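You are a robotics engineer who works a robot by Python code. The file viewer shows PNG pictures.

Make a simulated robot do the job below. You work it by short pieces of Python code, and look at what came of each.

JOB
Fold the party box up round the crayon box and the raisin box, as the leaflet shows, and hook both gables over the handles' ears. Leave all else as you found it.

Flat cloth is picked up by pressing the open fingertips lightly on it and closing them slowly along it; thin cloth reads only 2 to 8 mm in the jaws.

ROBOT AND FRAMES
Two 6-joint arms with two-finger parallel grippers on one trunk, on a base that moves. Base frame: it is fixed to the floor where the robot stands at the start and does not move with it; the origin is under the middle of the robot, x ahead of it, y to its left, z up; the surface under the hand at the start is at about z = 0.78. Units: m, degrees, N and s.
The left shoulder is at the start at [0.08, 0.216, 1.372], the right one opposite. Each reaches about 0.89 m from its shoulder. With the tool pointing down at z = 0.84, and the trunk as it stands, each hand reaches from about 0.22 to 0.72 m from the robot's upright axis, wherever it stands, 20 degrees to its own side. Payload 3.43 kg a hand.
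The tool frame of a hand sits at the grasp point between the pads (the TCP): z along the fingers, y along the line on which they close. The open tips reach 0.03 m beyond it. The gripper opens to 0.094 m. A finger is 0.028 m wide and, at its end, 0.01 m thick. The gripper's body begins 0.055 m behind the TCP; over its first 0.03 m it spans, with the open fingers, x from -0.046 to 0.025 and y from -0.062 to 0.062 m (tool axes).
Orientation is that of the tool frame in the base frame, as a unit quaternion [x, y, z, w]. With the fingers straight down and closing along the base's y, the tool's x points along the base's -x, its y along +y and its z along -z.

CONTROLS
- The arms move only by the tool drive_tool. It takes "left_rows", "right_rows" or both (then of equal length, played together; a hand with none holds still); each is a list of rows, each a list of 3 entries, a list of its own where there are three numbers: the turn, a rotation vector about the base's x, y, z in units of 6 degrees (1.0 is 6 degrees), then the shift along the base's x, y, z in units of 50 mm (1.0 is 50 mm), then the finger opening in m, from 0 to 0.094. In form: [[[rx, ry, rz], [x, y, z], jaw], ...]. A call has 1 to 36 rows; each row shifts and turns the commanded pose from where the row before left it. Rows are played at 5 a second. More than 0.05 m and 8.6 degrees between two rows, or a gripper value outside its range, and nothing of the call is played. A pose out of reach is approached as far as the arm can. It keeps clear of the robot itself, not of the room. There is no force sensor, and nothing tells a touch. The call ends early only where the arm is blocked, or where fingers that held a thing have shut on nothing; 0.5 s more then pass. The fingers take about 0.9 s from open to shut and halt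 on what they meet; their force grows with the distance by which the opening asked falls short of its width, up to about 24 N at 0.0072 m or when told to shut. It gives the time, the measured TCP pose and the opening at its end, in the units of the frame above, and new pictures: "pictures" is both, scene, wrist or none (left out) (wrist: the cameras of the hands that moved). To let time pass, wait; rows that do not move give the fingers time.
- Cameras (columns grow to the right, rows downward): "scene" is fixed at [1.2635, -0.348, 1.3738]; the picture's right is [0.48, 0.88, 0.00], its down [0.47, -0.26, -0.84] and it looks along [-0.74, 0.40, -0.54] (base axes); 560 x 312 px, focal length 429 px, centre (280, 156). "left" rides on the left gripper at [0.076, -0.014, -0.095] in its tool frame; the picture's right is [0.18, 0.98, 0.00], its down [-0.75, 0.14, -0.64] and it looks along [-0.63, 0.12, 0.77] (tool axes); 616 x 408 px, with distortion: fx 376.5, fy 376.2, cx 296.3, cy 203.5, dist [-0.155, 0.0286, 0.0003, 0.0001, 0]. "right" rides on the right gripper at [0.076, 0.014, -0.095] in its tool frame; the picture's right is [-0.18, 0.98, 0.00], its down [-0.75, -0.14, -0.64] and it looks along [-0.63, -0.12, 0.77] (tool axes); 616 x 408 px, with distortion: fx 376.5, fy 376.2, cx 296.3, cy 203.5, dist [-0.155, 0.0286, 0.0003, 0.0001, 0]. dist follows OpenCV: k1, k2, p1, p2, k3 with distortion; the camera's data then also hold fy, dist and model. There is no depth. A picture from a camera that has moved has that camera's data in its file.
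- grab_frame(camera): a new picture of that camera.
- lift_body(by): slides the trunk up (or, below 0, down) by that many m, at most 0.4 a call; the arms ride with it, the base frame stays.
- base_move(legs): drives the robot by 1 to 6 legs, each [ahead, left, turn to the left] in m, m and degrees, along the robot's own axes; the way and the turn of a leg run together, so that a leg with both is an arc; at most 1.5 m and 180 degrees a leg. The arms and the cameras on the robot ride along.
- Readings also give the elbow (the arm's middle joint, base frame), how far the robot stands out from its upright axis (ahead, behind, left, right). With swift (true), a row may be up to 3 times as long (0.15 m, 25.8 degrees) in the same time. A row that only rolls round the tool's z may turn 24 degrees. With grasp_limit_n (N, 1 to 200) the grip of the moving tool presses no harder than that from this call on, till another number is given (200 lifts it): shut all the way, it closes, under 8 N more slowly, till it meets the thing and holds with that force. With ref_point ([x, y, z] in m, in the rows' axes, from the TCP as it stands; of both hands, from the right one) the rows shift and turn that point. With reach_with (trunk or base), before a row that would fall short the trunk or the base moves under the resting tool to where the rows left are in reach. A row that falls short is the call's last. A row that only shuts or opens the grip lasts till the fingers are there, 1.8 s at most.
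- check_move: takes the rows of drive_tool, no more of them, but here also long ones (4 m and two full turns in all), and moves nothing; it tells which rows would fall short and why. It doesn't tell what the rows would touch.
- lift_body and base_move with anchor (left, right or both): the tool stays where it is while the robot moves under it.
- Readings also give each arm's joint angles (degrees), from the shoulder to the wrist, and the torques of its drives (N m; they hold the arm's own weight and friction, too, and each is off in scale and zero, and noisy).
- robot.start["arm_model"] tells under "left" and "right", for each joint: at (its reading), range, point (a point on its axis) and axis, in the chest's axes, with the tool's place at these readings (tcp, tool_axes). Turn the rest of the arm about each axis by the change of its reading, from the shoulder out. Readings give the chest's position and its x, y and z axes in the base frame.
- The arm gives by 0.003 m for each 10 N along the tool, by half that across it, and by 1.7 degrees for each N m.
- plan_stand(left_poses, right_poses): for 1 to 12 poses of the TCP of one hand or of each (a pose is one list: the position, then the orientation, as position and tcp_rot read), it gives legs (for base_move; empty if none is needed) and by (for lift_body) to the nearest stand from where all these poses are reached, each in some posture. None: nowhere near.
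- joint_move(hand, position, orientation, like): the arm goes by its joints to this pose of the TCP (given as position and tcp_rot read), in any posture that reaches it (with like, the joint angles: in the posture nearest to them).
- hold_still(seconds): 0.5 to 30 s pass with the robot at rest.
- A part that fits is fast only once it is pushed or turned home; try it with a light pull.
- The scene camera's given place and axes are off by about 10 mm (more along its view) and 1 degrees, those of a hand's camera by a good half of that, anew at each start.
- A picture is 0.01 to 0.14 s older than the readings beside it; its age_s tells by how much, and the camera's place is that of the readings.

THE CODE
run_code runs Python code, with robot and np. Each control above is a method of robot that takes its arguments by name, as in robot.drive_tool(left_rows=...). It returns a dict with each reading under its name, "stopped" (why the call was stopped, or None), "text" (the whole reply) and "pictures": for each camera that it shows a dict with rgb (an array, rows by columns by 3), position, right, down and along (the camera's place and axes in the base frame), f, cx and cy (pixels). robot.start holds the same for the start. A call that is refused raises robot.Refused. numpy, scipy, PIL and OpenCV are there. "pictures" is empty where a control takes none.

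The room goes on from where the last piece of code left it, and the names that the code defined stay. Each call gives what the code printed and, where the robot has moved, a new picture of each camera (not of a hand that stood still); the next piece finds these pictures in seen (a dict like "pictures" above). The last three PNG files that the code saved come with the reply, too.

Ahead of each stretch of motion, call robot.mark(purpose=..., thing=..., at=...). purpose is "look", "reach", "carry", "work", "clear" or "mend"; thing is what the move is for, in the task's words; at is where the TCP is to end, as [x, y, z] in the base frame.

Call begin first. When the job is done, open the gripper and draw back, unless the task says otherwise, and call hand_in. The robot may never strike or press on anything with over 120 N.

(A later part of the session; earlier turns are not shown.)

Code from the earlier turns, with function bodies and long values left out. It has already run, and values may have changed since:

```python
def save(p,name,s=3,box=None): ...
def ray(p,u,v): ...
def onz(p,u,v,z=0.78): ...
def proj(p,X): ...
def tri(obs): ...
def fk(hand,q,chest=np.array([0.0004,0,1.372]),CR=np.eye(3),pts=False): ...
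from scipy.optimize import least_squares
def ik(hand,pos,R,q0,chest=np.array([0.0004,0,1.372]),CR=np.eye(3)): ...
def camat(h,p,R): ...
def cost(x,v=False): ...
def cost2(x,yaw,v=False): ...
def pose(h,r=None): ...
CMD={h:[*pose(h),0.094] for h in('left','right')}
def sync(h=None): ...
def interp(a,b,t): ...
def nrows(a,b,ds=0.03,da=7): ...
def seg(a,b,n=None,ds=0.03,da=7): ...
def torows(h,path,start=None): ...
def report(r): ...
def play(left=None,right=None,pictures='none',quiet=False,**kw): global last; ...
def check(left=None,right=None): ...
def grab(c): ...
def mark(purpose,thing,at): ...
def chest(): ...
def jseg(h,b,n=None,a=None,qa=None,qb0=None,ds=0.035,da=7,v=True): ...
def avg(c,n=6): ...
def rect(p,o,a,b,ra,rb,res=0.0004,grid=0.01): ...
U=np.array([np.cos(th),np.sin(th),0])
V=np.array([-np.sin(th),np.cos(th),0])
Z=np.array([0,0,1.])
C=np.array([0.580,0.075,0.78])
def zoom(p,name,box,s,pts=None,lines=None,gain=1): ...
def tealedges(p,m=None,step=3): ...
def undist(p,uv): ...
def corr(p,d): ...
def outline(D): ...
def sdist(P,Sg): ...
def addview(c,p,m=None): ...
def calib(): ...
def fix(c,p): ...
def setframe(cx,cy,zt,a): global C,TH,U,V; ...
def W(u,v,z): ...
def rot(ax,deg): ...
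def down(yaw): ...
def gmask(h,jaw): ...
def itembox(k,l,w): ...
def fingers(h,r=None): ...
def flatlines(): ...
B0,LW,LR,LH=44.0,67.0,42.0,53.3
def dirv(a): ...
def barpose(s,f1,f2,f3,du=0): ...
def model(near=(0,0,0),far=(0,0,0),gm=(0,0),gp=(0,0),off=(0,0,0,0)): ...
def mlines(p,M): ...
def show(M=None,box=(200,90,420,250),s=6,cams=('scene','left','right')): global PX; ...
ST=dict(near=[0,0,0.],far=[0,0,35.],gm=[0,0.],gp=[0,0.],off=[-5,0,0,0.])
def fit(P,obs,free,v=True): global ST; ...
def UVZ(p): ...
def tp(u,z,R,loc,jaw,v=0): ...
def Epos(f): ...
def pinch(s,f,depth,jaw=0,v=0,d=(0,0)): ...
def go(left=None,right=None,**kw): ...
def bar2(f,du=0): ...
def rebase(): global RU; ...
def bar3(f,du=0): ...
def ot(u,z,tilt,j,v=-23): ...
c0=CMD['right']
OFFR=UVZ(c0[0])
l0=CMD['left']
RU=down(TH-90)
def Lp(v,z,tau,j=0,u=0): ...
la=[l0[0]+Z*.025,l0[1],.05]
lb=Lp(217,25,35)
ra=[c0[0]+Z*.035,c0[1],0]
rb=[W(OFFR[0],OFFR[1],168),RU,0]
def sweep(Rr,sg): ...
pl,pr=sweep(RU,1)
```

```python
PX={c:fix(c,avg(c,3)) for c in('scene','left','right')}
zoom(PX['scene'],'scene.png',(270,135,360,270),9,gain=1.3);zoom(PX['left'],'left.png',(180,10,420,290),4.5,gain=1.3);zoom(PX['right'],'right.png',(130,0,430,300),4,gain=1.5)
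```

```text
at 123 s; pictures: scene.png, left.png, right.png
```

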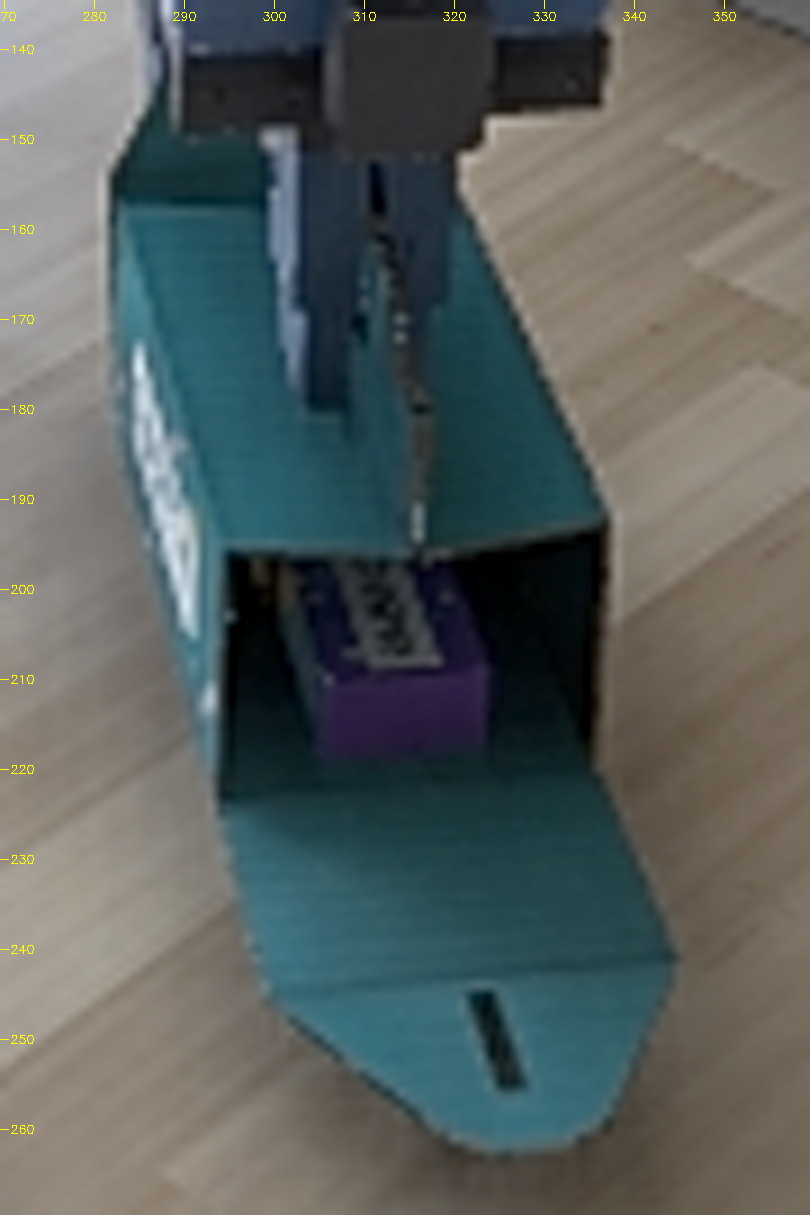

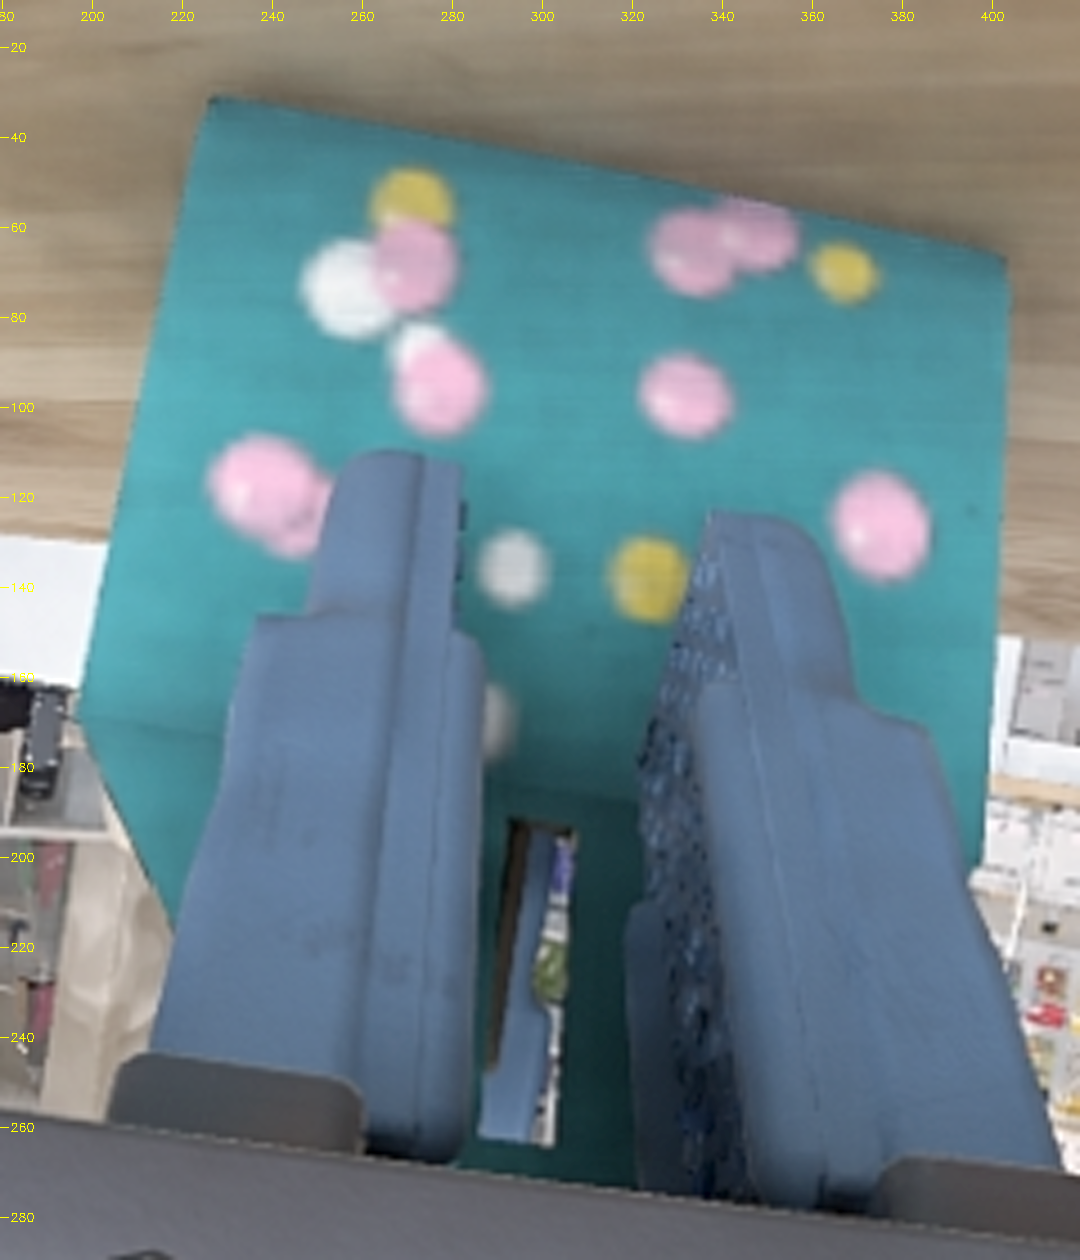

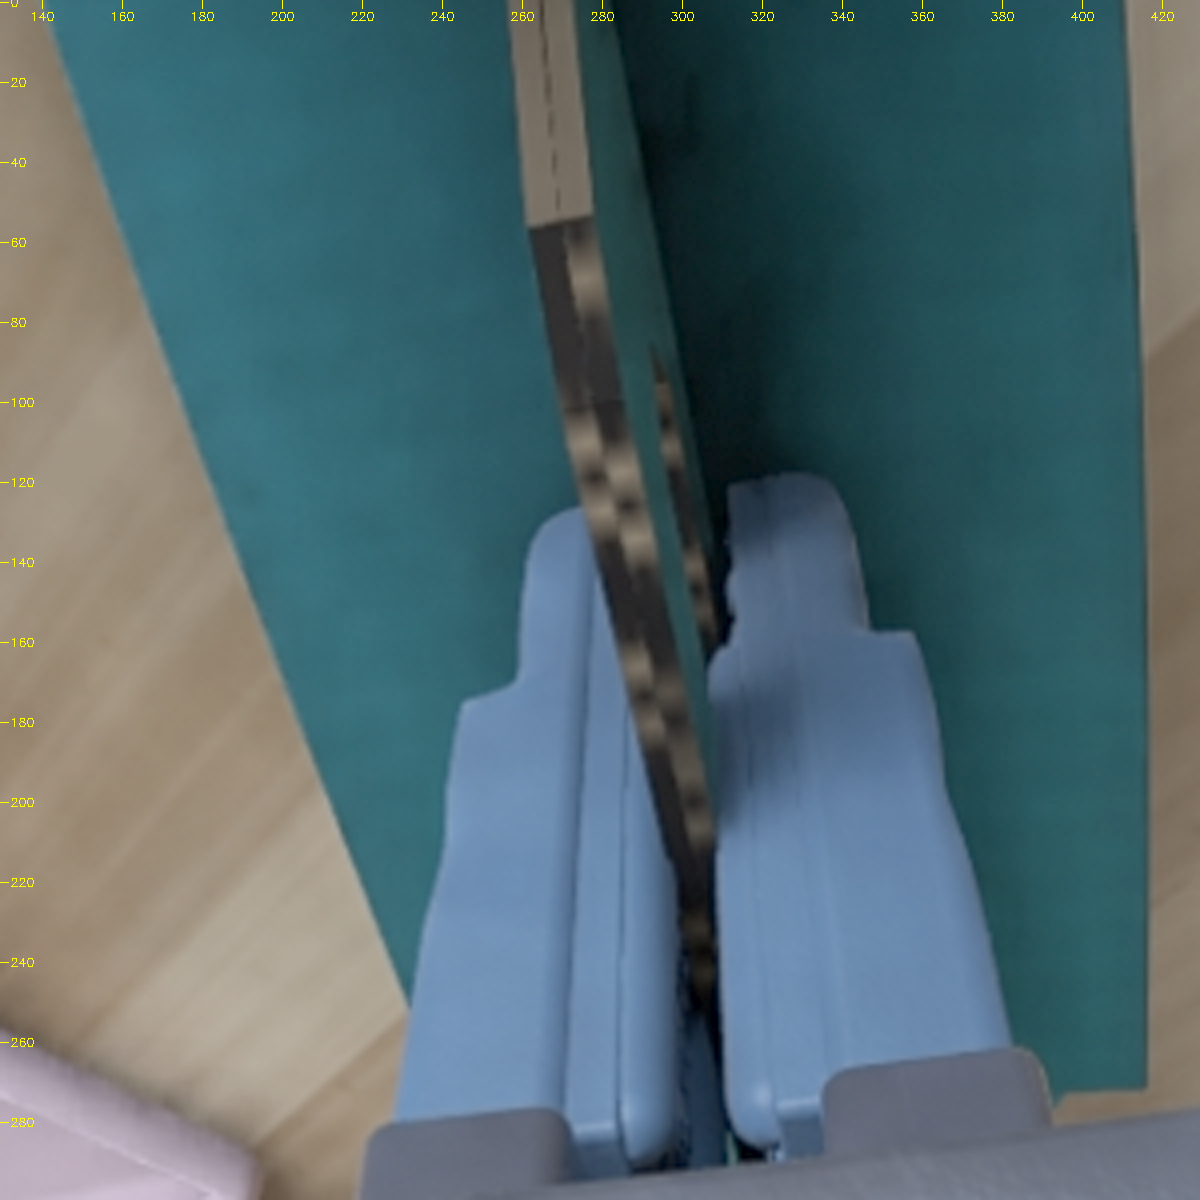

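```python
def side(H):
    d=np.array(H)-[B0,.8];r=np.linalg.norm(d);a=np.degrees(np.arctan2(d[1],d[0]))
    f1=a-np.degrees(np.arccos((r*r+LW**2-LR**2)/(2*r*LW)));e=d-LW*dirv(f1);return [f1,np.degrees(np.arctan2(e[1],e[0]))%360,90]
BS=dict(u=0,v=0,z=0,yaw=0,pitch=0,hu=0,hz=68,m0=0,m1=0,p0=80,p1=80)
def model2(b):
    M=model(near=side((1.5-b['hu'],b['hz'])),far=side((1.5+b['hu'],b['hz'])),gm=(b['m0'],b['m1']),gp=(b['p0'],b['p1']))
    R=rot(Z,b['yaw'])@rot(U,b['pitch']);o=W(b['u'],b['v'],b['z'])
    return {k:(x-C)@R.T+o for k,x in M.items()}
def fit2(P,obs,free):
    x0=np.array([BS[k] for k in free],float)
    def f(x):
        M=model2({**BS,**dict(zip(free,x))});return np.concatenate([proj(P[c],M[n][i])[0]-uv for c,n,i,uv in obs]+[(x-x0)/30])
    r=least_squares(f,x0,loss='soft_l1');BS.update(zip(free,r.x));print({k:round(float(a),1) for k,a in BS.items()});print(np.linalg.norm(r.fun[:2*len(obs)].reshape(-1,2),axis=1).round(1))
fit2(PX,[('scene','base',2,(293.8,224)),('scene','base',1,(336,220.3)),('scene','me',2,(299.3,245.5)),('scene','me',1,(344.8,241)),('scene','nw',2,(294.3,195.7)),('scene','fw',2,(337,192.7)),('scene','nw',1,(282.7,157.5)),('scene','nr',2,(315,196.3)),
('left','pe',3,(226,31.5)),('left','pe',0,(403.5,67.5)),('left','pe',2,(197,168.5)),('left','pe',1,(398,202)),('left','ps',3,(292.5,191.3)),('left','ps',0,(308,193.7)),('left','ps',1,(302.8,264.3)),('left','ps',2,(285.8,262.5)),('right','fw',2,(415,271.5))],list(BS))
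p,R=pose('right');print(UVZ(p),np.stack([U,V,Z])@R)
M=model2(BS);print('ear',UVZ(M['fh'][1]),UVZ(M['fh'][2]),'slot',[UVZ(x).round(1) for x in M['ps']],proj(PX['left'],M['fh'][1]))
```

```text
{'u': 3.4, 'v': -15.3, 'z': 5.9, 'yaw': -0.6, 'pitch': -4.2, 'hu': -2.3, 'hz': 63.3, 'm0': 2.5, 'm1': 0.0, 'p0': 76.8, 'p1': 59.1}
[0.2 0.1 0.4 0.7 1.  0.5 0.5 0.6 0.6 0.2 0.4 1.2 0.4 0.5 0.7 0.5 0.6]
[  2.2173 -15.1557 101.9   ] [[ 0.0108  0.9999 -0.0004]
 [ 0.9998 -0.0108  0.0141]
 [ 0.0141 -0.0005 -0.9999]]
ear [ 3.348  68.5508 98.8938] [ 3.2162 54.8884 99.8997] slot [array([ 7.7, 88. , 70.3]), array([  7.8, 106.3,  96.4]), array([  1.2, 106.4,  96.4]), array([ 1.1, 88.1, 70.3])] [[283.6308 249.1492]]
at 123 s; pictures: none, as the robot has not moved
```

```python
RR=rot(U,5.0)@RU;rb=[W(2.0,-22.4,92.5),RR,0]
c=W(3.6,-15.3,0)*1000;setframe(*c,TH-0.5);RU=down(TH-90)
lb=Lp(83.5,63,55,.02)
mark('mend','party box',rb[0])
go(right=seg(CMD['right'],rb,3),left=[CMD['left']]+seg(CMD['left'],lb,3))
BS.update(u=0,v=0,z=0,yaw=0,pitch=0,hu=0,hz=66,m0=0,m1=0,p0=88,p1=70)
show(model2(BS),box=(270,135,360,275),s=8)
zoom(PX['left'],'a.png',(180,10,420,290),4.5,gain=1.3)
```

```text
t 123.8 stopped None
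left [0.5425 0.0998 0.8492] err mm [0.4 1.1 0.3] deg 0.4 jaw 0.0199 [-12.6, -26.1, 0.0, 106.1, 14.5, -26.2, -17.3] [-0.03, 1.13, 0.11, 7.53, 0.06, 0.82, -0.05]
right [0.6577 0.0557 0.8776] err mm [1.  1.5 5.3] deg 0.5 jaw 0.0077 [-31.3, 33.1, 0.0, 57.0, 3.8, -93.6, 51.9] [-0.75, 13.98, 1.08, 4.33, -0.06, 0.11, 0.03]
at 124 s; pictures: scene, right, left, left.png, right.png, a.png
```

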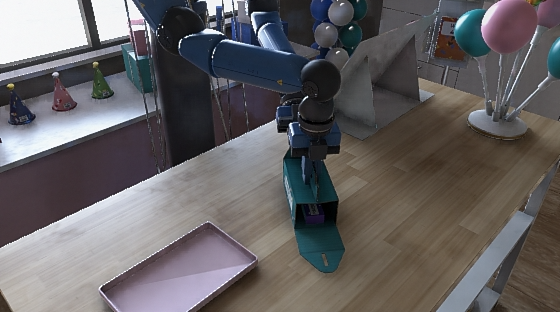

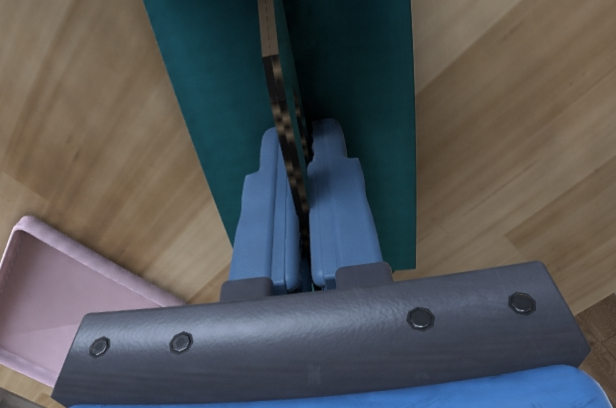

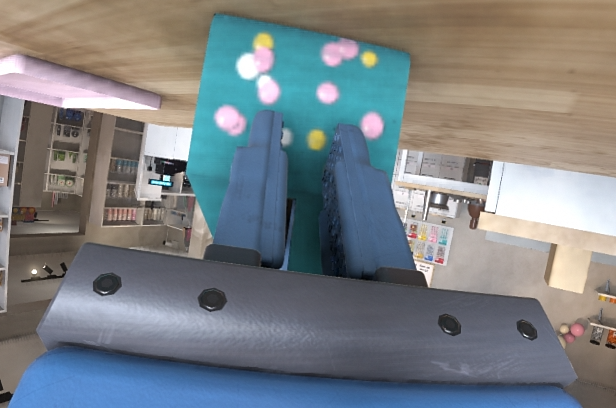

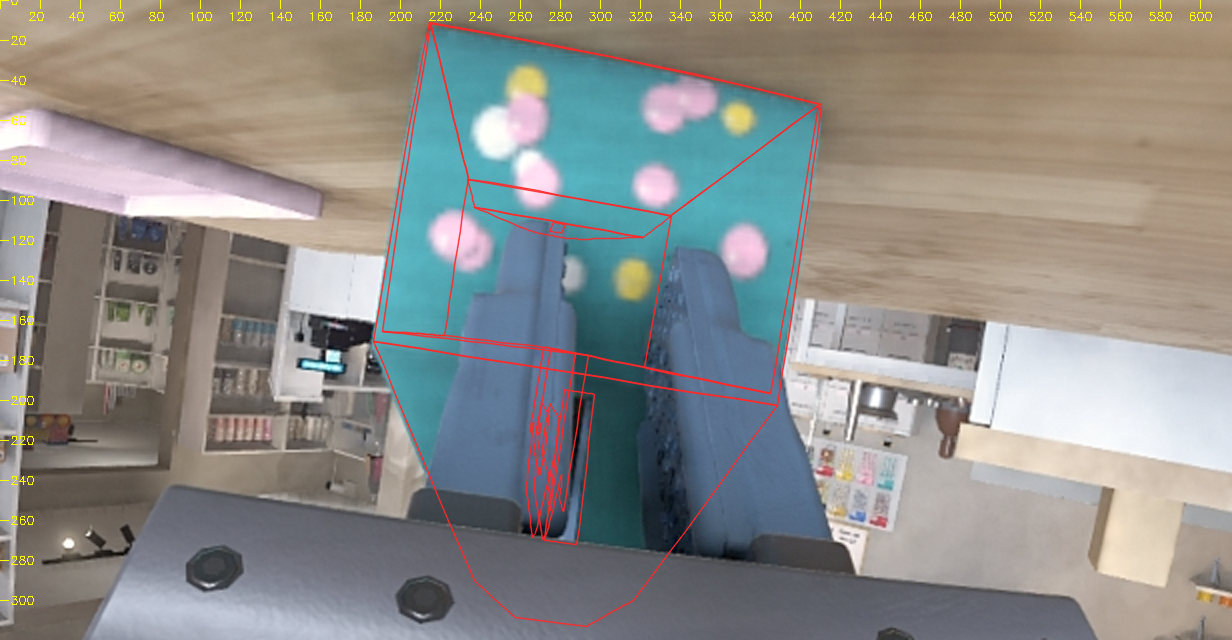

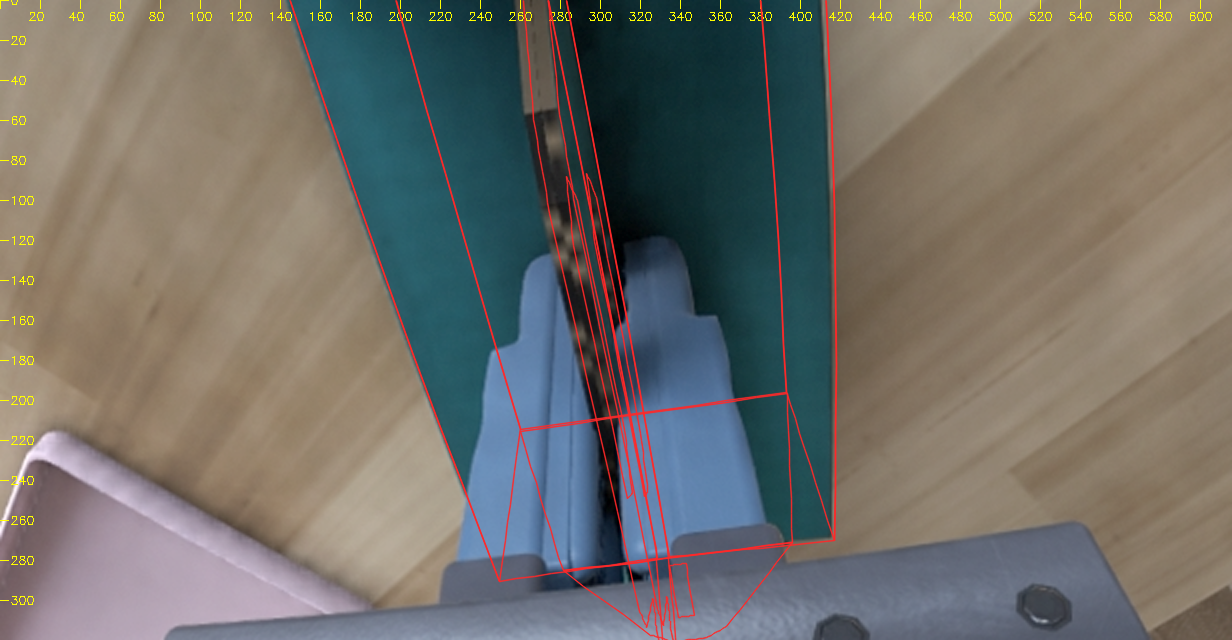

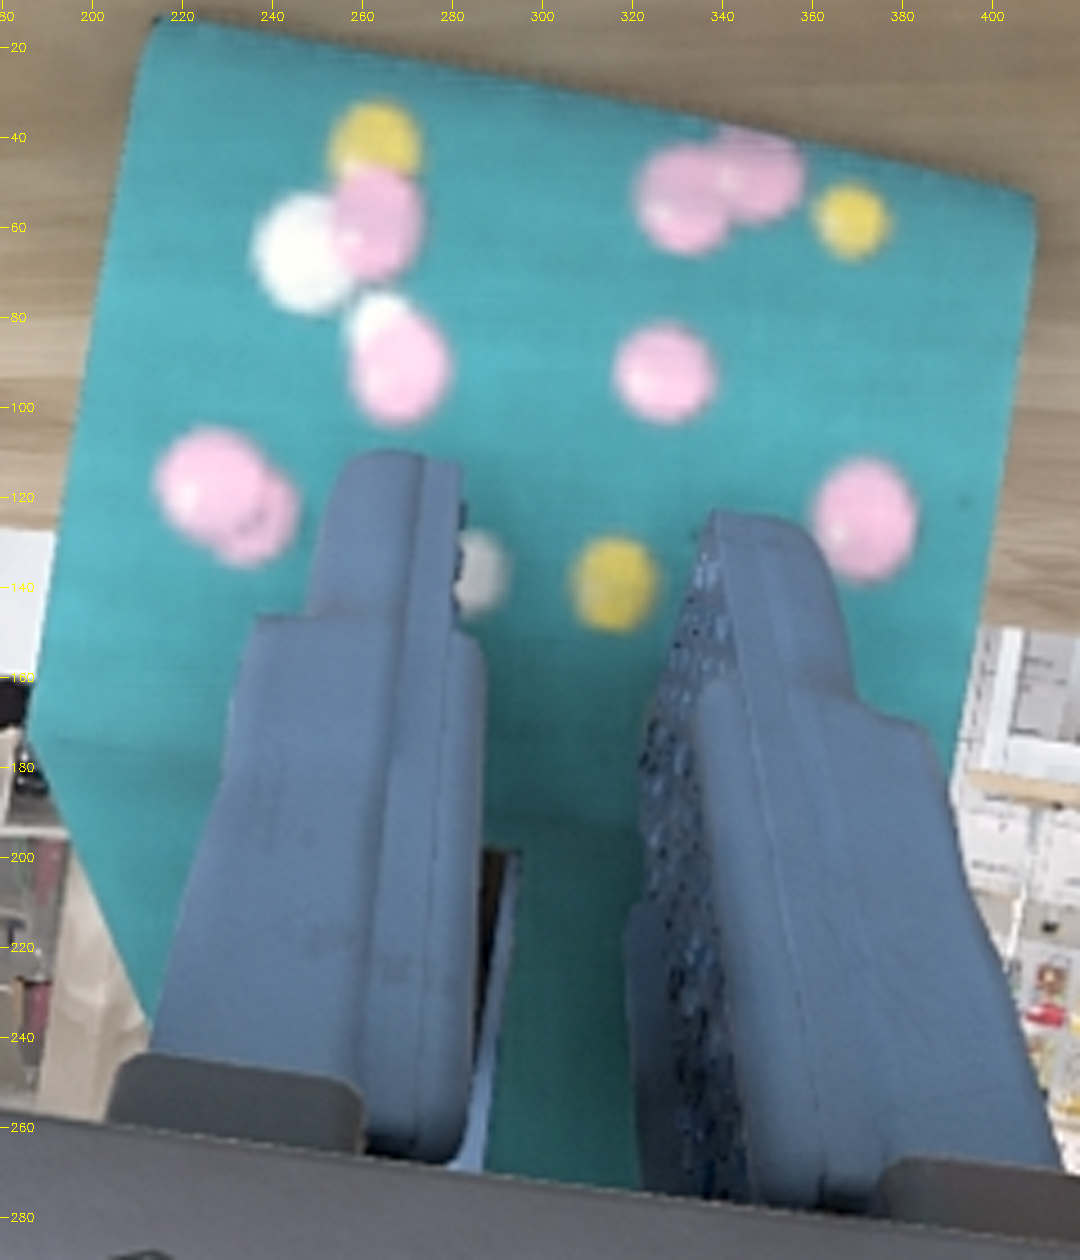

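```python
pl=[Lp(v,z,55,.02,-2) for v,z in((85,73),(86,85),(83,96),(79,101),(75,104))]
mark('work','party box first gable',pl[-1][0])
go(left=pl)
BS.update(p0=88,p1=104)
show(model2(BS),box=(270,135,360,275),s=8,cams=('scene','left'))
zoom(PX['left'],'a.png',(180,10,420,290),4.5,gain=1.3)
```

```text
t 125.3 stopped None
left [0.5493 0.0952 0.8905] err mm [-0.1  1.3  0.6] deg 0.4 jaw 0.0199 [-13.6, -26.3, 0.0, 113.9, 10.0, -33.4, -12.0] [-0.79, 1.21, -0.27, 8.26, -0.08, 1.01, 0.11]
right [0.6577 0.0558 0.8775] err mm [1.  1.6 5.2] deg 0.5 jaw 0.0077 [-31.4, 33.1, 0.0, 57.1, 3.8, -93.6, 51.9] [-0.29, 14.41, 1.34, 4.12, 0.07, 0.09, -0.06]
at 125 s; pictures: scene, left, scene.png, left.png, a.png
```

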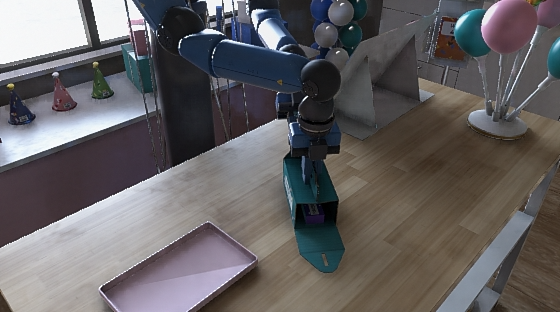

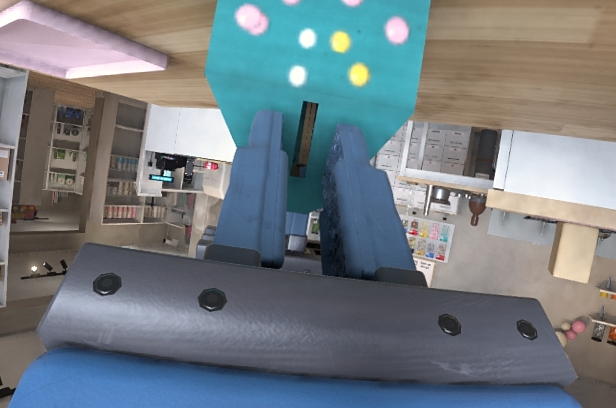

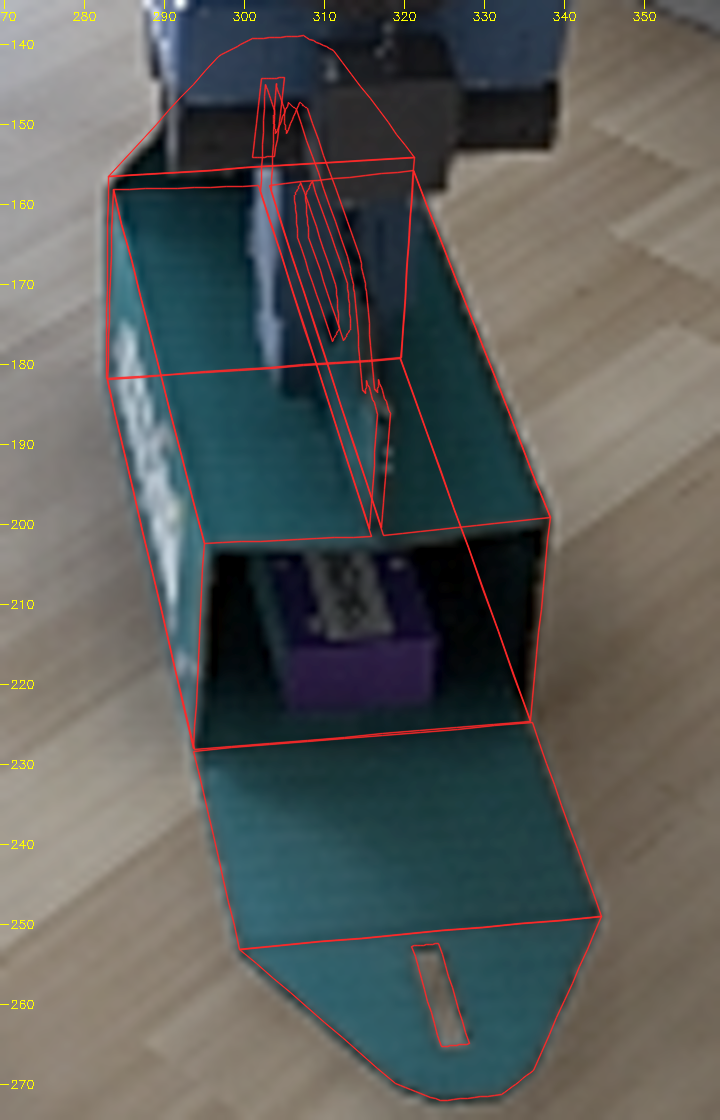

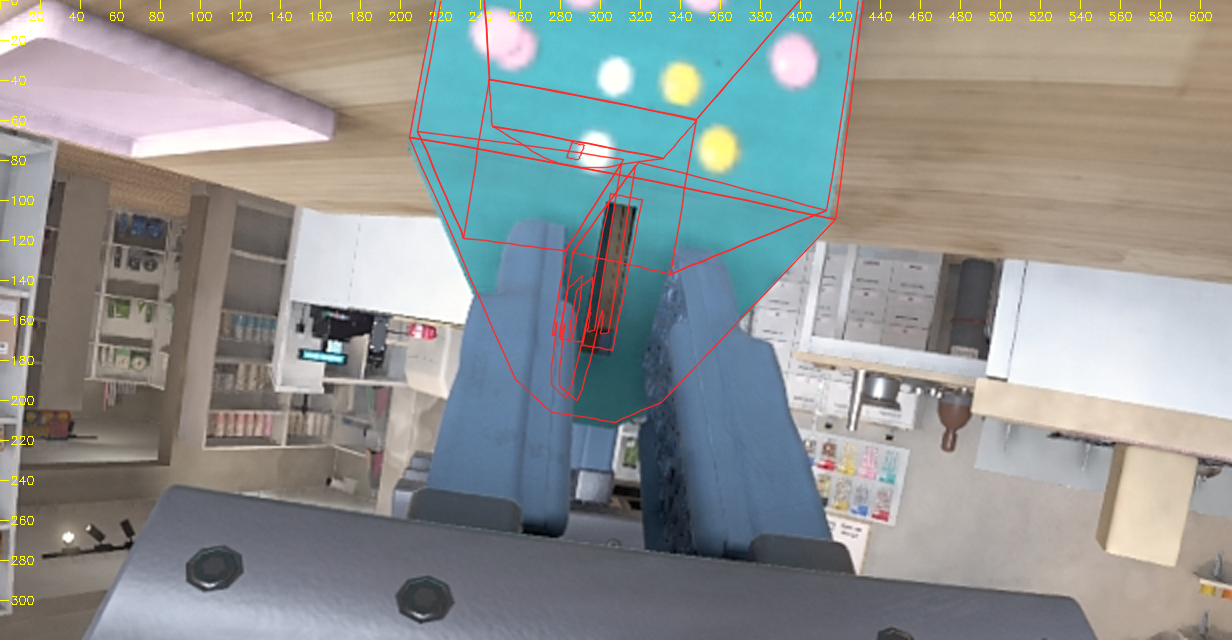

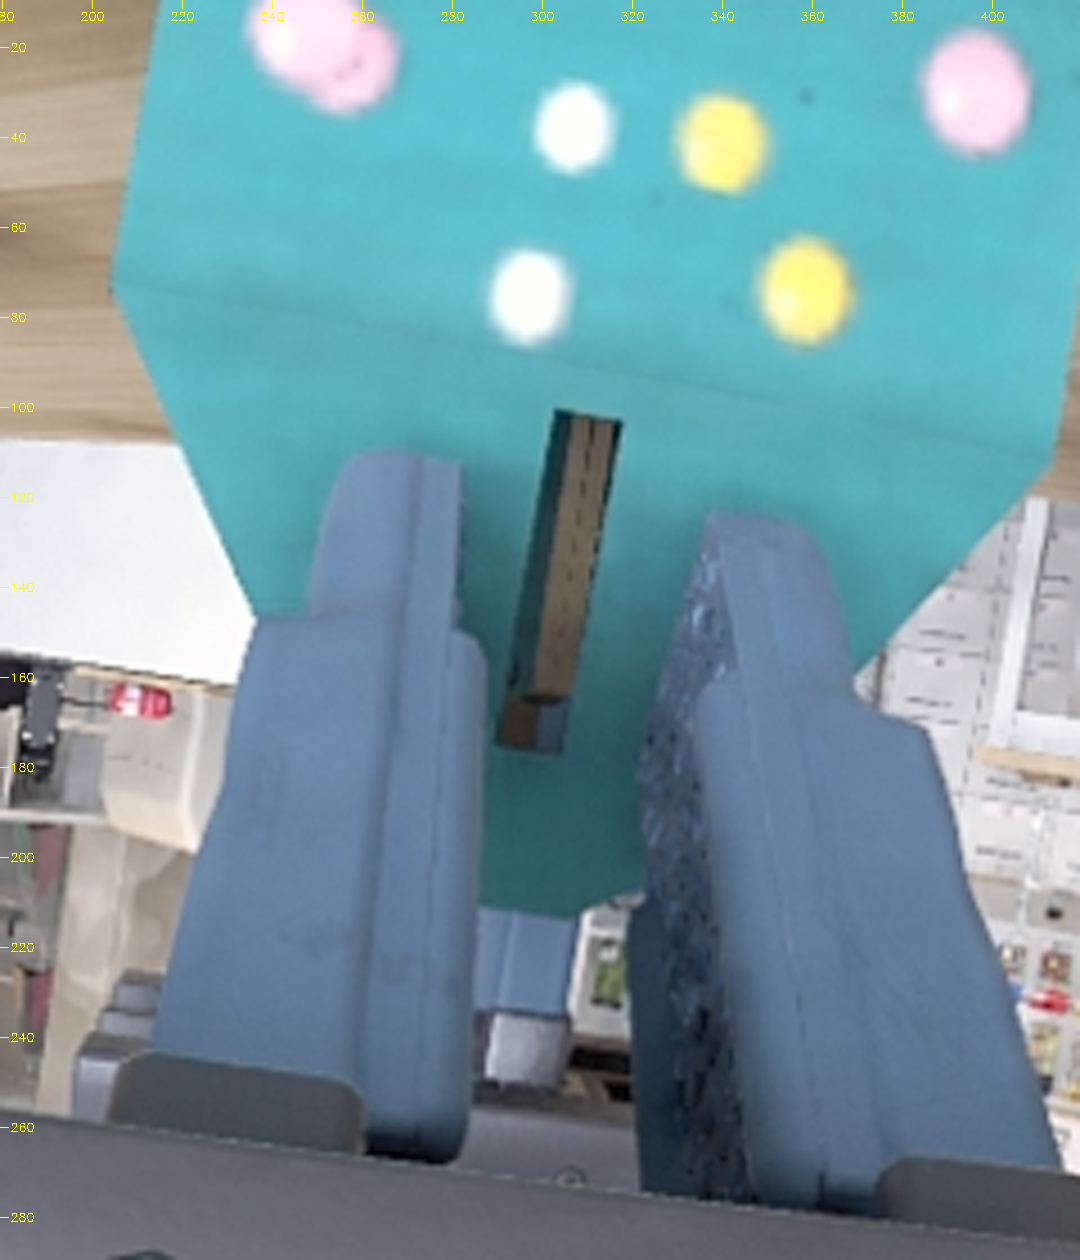

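```python
pl=[Lp(v,z,t,.02,-2) for v,z,t in((70,105,54),(65,104.5,53),(61,103.5,52),(58,102.5,52))]
r0=CMD['right'];pr=[[r0[0]-Z*.0015-U*.0003,r0[1],0]]
mark('work','party box first gable',pl[-1][0])
go(left=pl,right=pr)
BS.update(p0=89.5,p1=127,hz=64.5)
show(model2(BS),box=(270,135,360,275),s=8,cams=('right','left'))
zoom(PX['left'],'a.png',(180,10,420,290),4.5,gain=1.3)
```

```text
t 126.3 stopped None
left [0.5654 0.0882 0.8892] err mm [-0.3  0.4 -0.9] deg 0.3 jaw 0.0199 [-13.8, -22.9, 0.0, 113.1, 8.8, -38.6, -11.0] [-0.81, 2.6, -0.41, 8.04, -0.07, 0.97, 0.05]
right [0.6576 0.0551 0.8758] err mm [1.  1.2 5. ] deg 0.5 jaw 0.0077 [-31.4, 33.2, 0.0, 56.8, 3.8, -93.3, 51.8] [-0.08, 13.83, 1.02, 4.09, -0.19, 0.22, 0.0]
at 126 s; pictures: scene, left, right.png, left.png, a.png
```

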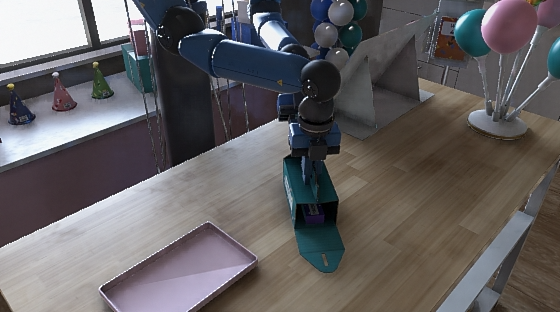

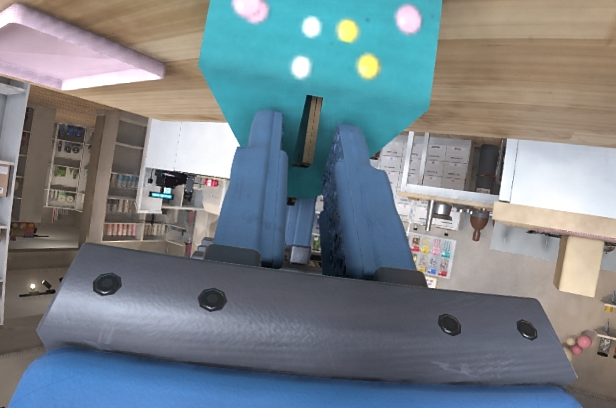

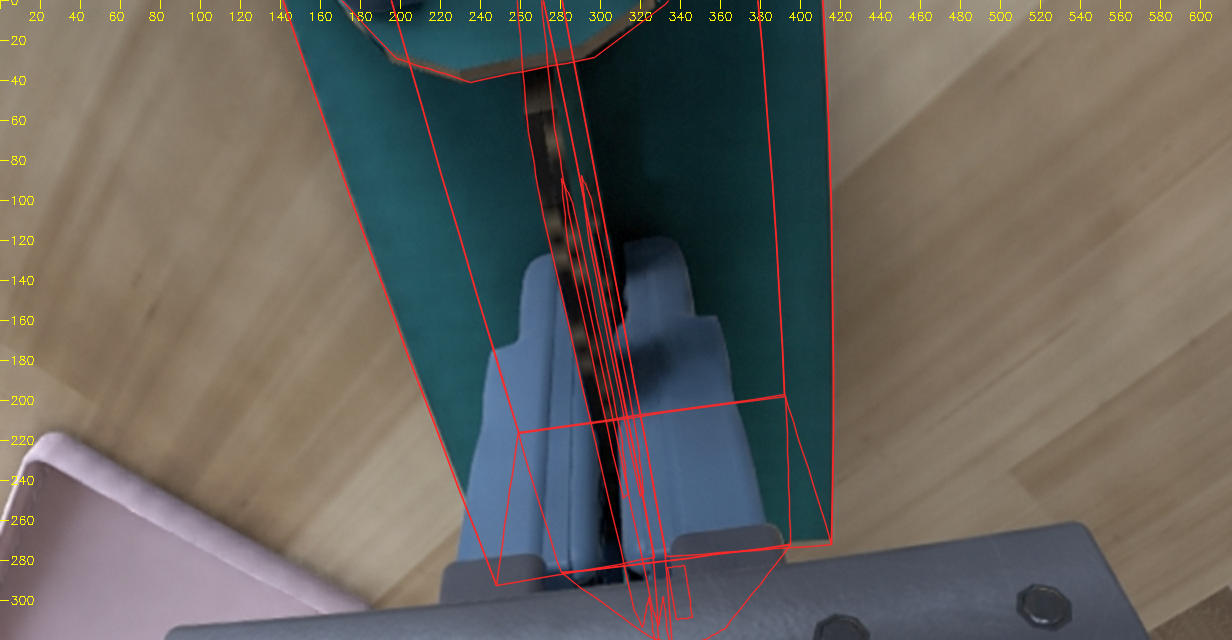

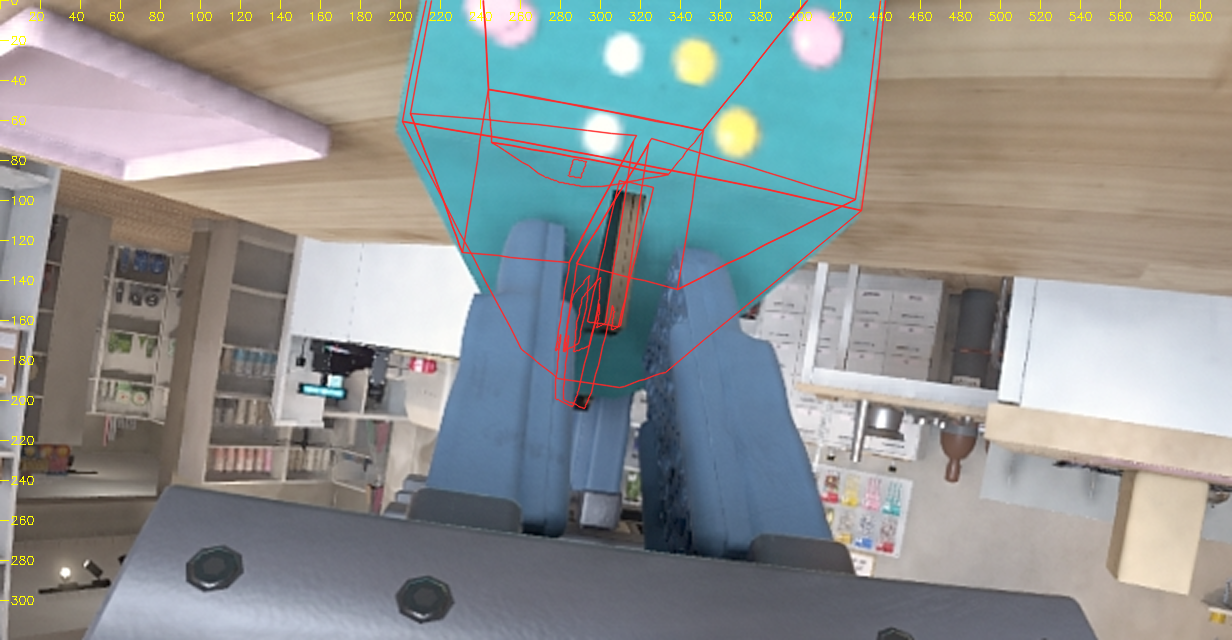

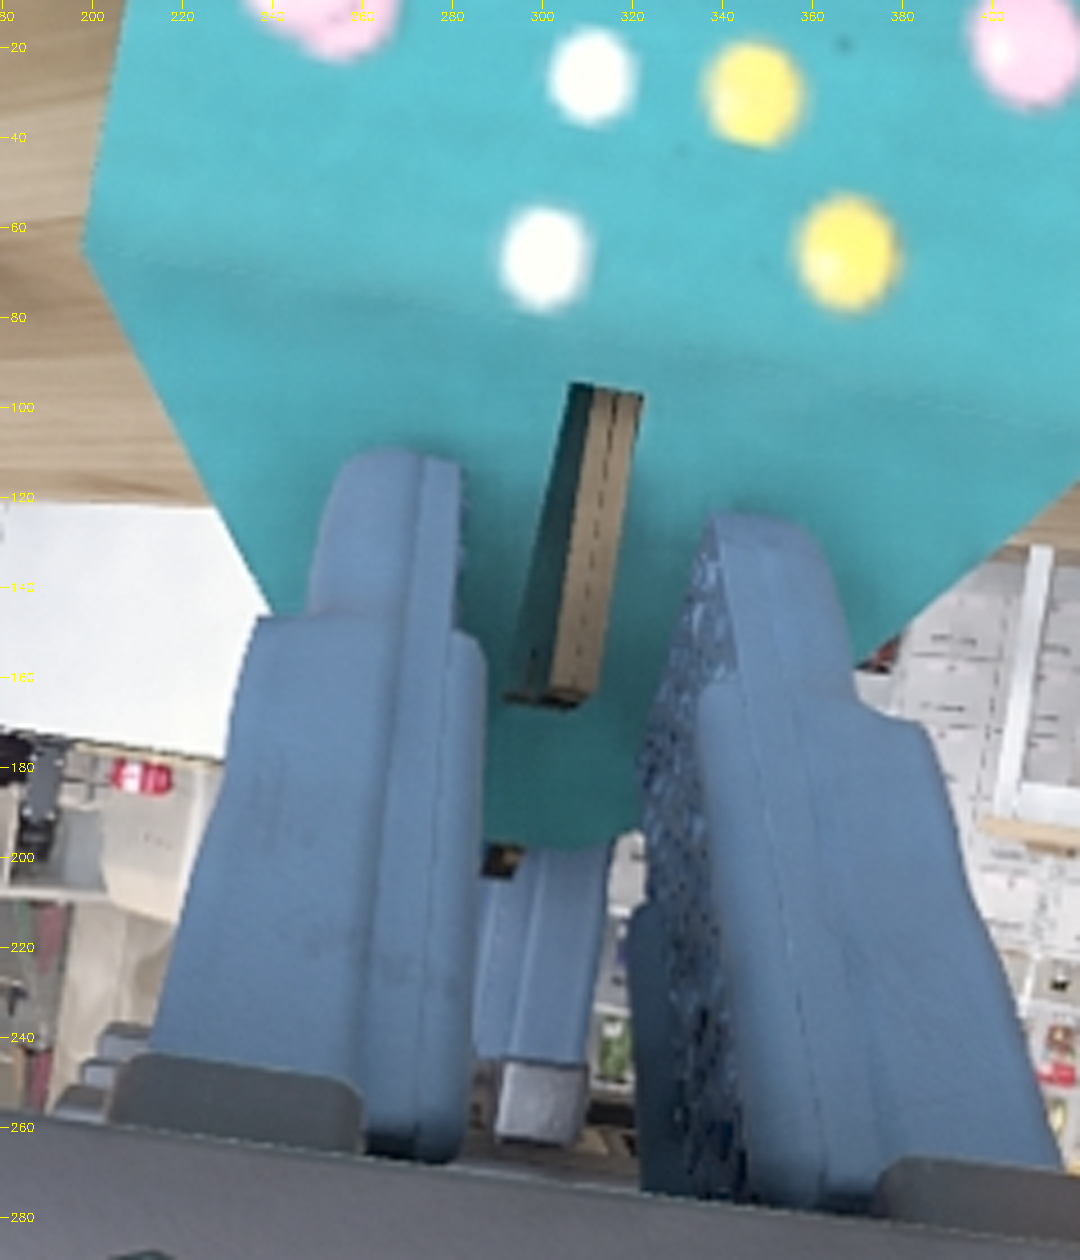

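```python
r0=CMD['right'];pr=[[r0[0]+Z*d,r0[1],0] for d in(.004,.007,.009)]
pl=[Lp(v,z,t,.02,-2) for v,z,t in((58.3,102.7,52),(59.5,103.5,52),(60.5,104,52),(66,106,52),(82,106,52),(105,100,52))]
mark('clear','party box first gable',pl[-1][0])
go(left=pl,right=pr)
BS.update(p0=89.5,p1=120,hz=69)
show(model2(BS),box=(270,135,360,275),s=8,cams=('right','left'))
zoom(PX['left'],'a.png',(180,10,420,290),4.5,gain=1.3)
```

```text
t 127.9 stopped None
left [0.5211 0.1038 0.8877] err mm [-0.5 -0.4  0.1] deg 0.4 jaw 0.0199 [-12.1, -30.1, 0.0, 116.9, 11.8, -35.6, -14.7] [0.13, -0.49, -0.08, 8.25, 0.0, 0.86, 0.01]
right [0.6577 0.0555 0.882 ] err mm [1.1 1.6 2.2] deg 0.6 jaw 0.0077 [-31.4, 32.8, 0.0, 58.5, 3.7, -94.7, 52.0] [-0.26, 16.08, 1.25, 5.4, -0.24, -0.02, 0.07]
at 128 s; pictures: scene, right, left, right.png, left.png, a.png
```

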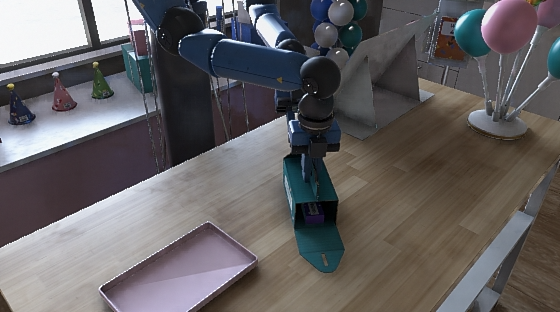

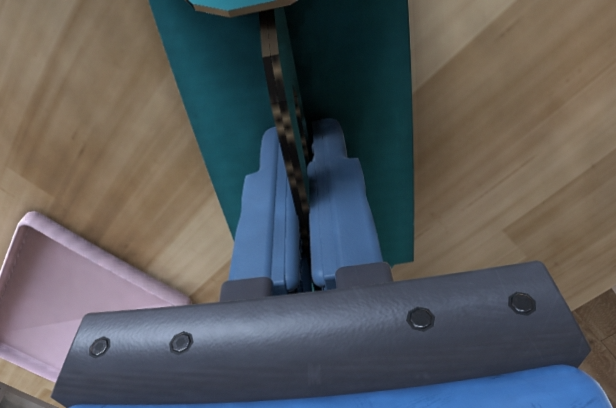

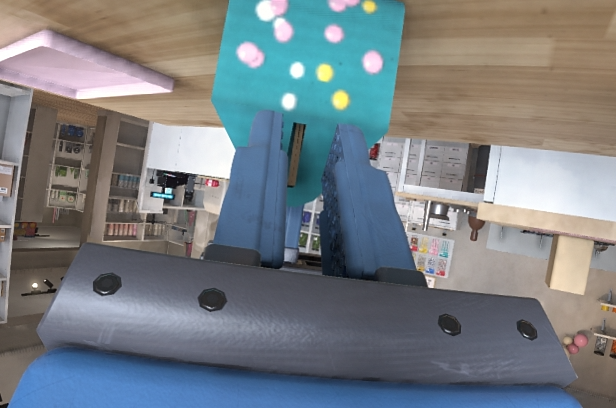

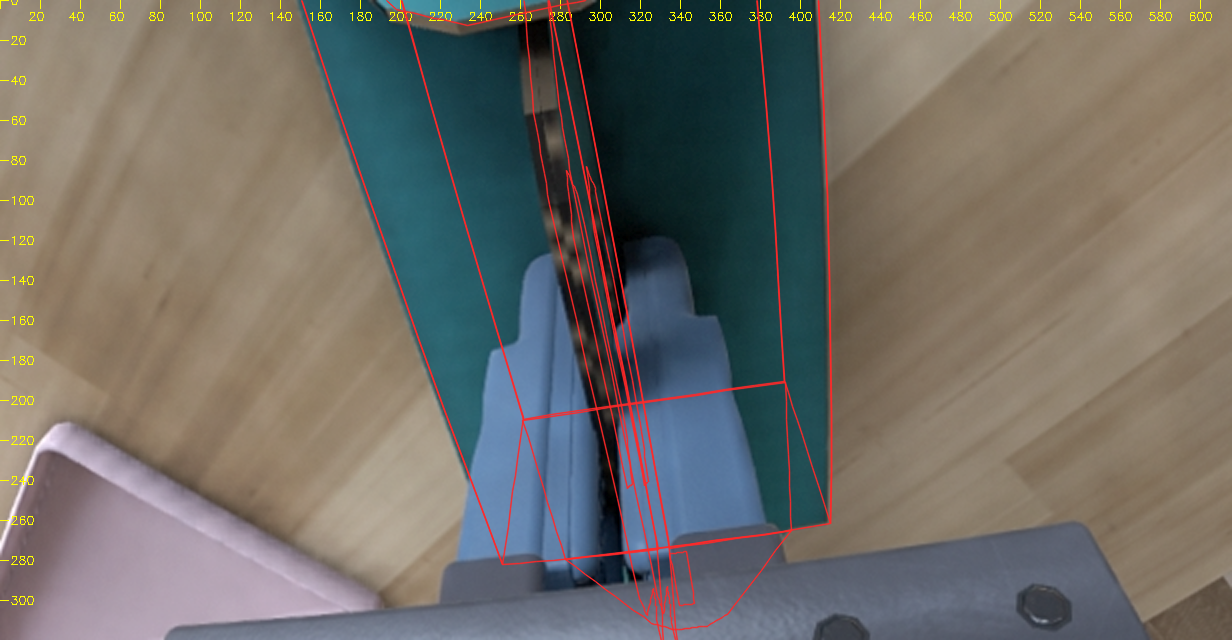

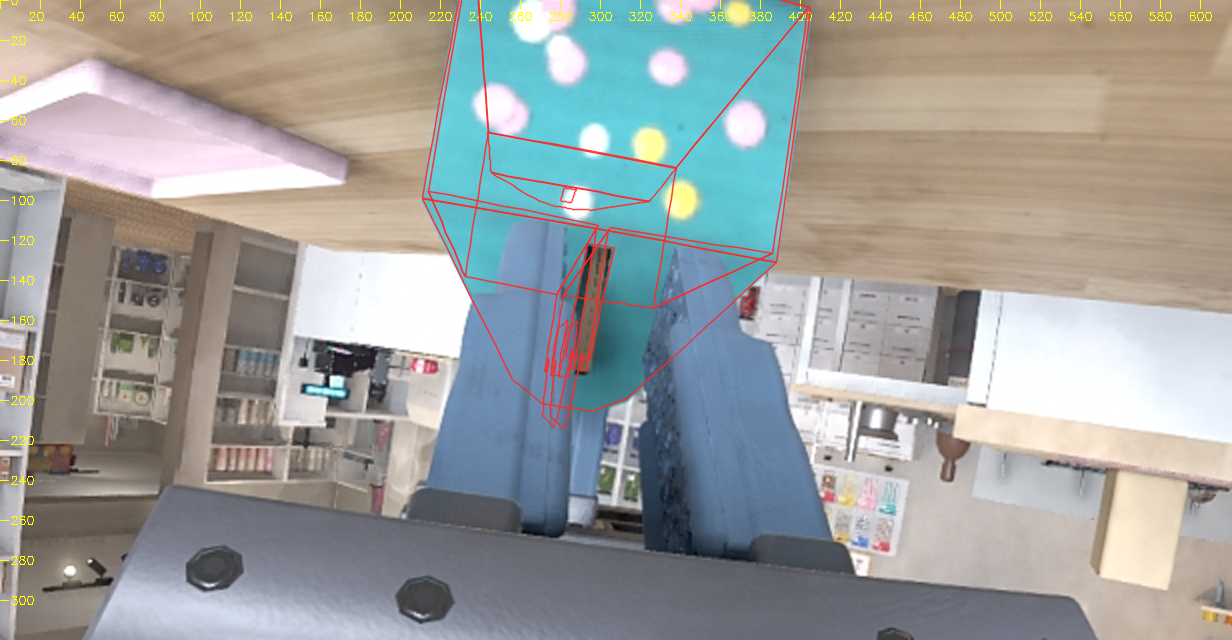

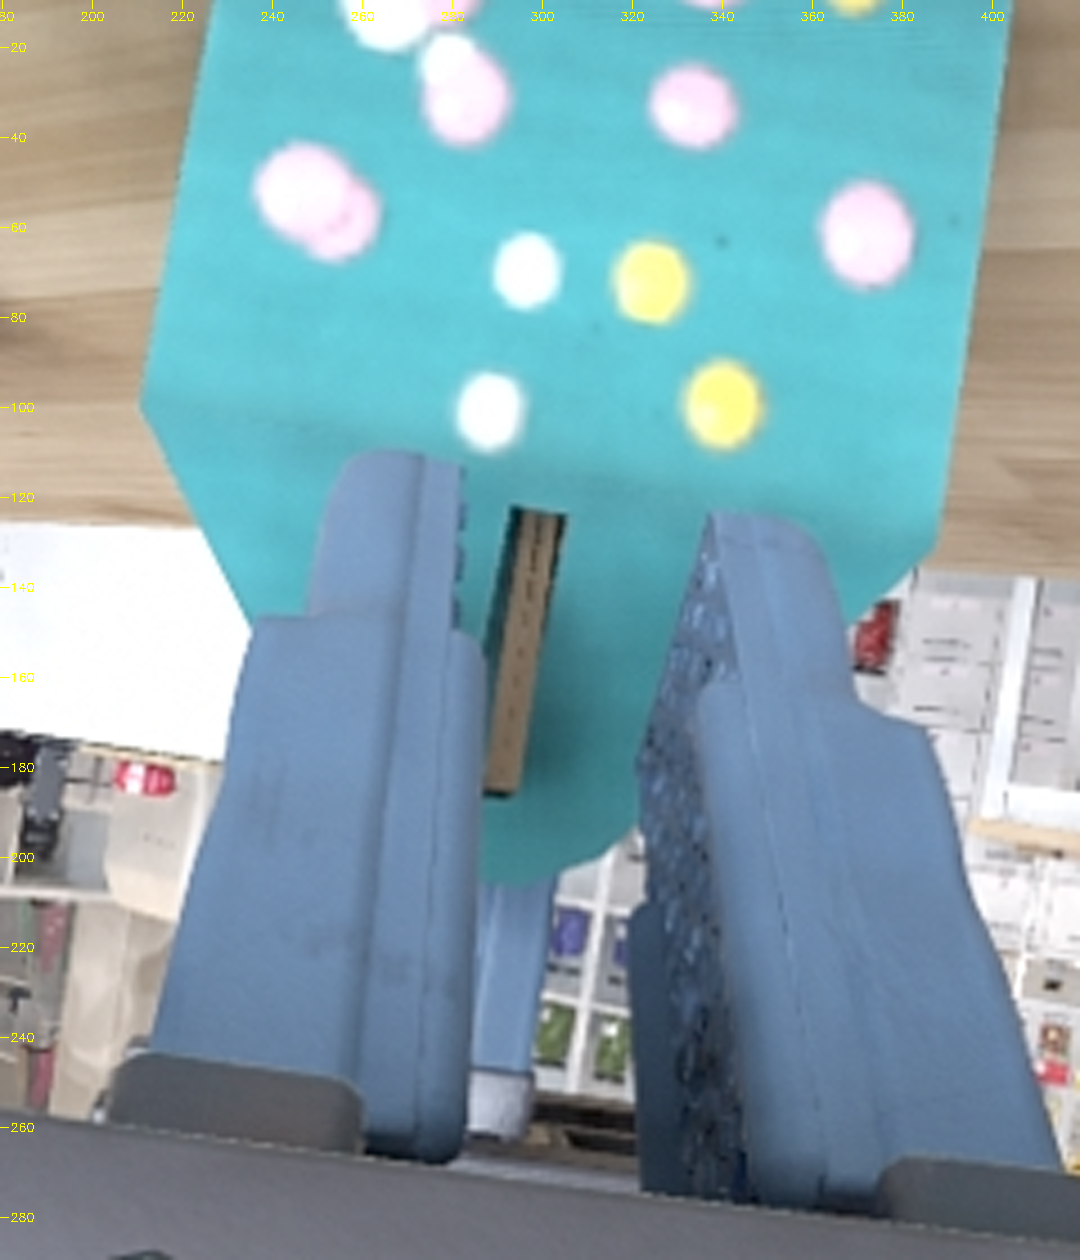

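```python
R1=list(CMD['right'])
def turned(a,dz): 
    Rz=rot(Z,a);return [C+Rz@(R1[0]+[.001,.0015,0]-C)-[.001,.0015,0]+Z*dz/1000,Rz@R1[1],0]
pr=[turned(0,8),turned(2,20)]+[turned(a,min(47,30+9*i)) for i,a in enumerate(np.linspace(9,176,21))]+[turned(180,47)]
pl=seg(CMD['left'],Lp(150,70,50,0),3)+seg(Lp(150,70,50,0),Lp(197,27,48,0),4)
mark('carry','party box',pr[-1][0])
go(left=pl,right=pr)
BS.update(z=46,m0=89.5,m1=121,p0=0,p1=0,hz=69.5)
show(model2(BS),box=(260,110,370,240),s=8)
zoom(PX['scene'],'a.png',(280,130,360,225),11,gain=1.4)
```

```text
t 133.9 stopped None
left [0.4384 0.1388 0.8188] err mm [1.7 0.7 2. ] deg 0.3 jaw 0.0 [-3.3, -39.2, 0.0, 109.7, 28.9, -26.9, -37.8] [-0.31, -3.81, -0.27, 7.24, 0.18, 0.65, -0.01]
right [0.6422 0.0586 0.9276] err mm [-0.4 -0.8  0.8] deg 0.8 jaw 0.0077 [-35.7, 26.7, 0.0, 76.9, -4.1, -100.8, -124.5] [-0.05, 17.47, 1.23, 6.04, -0.17, 0.12, -0.01]
at 134 s; pictures: scene, right, left, left.png, right.png, a.png
```

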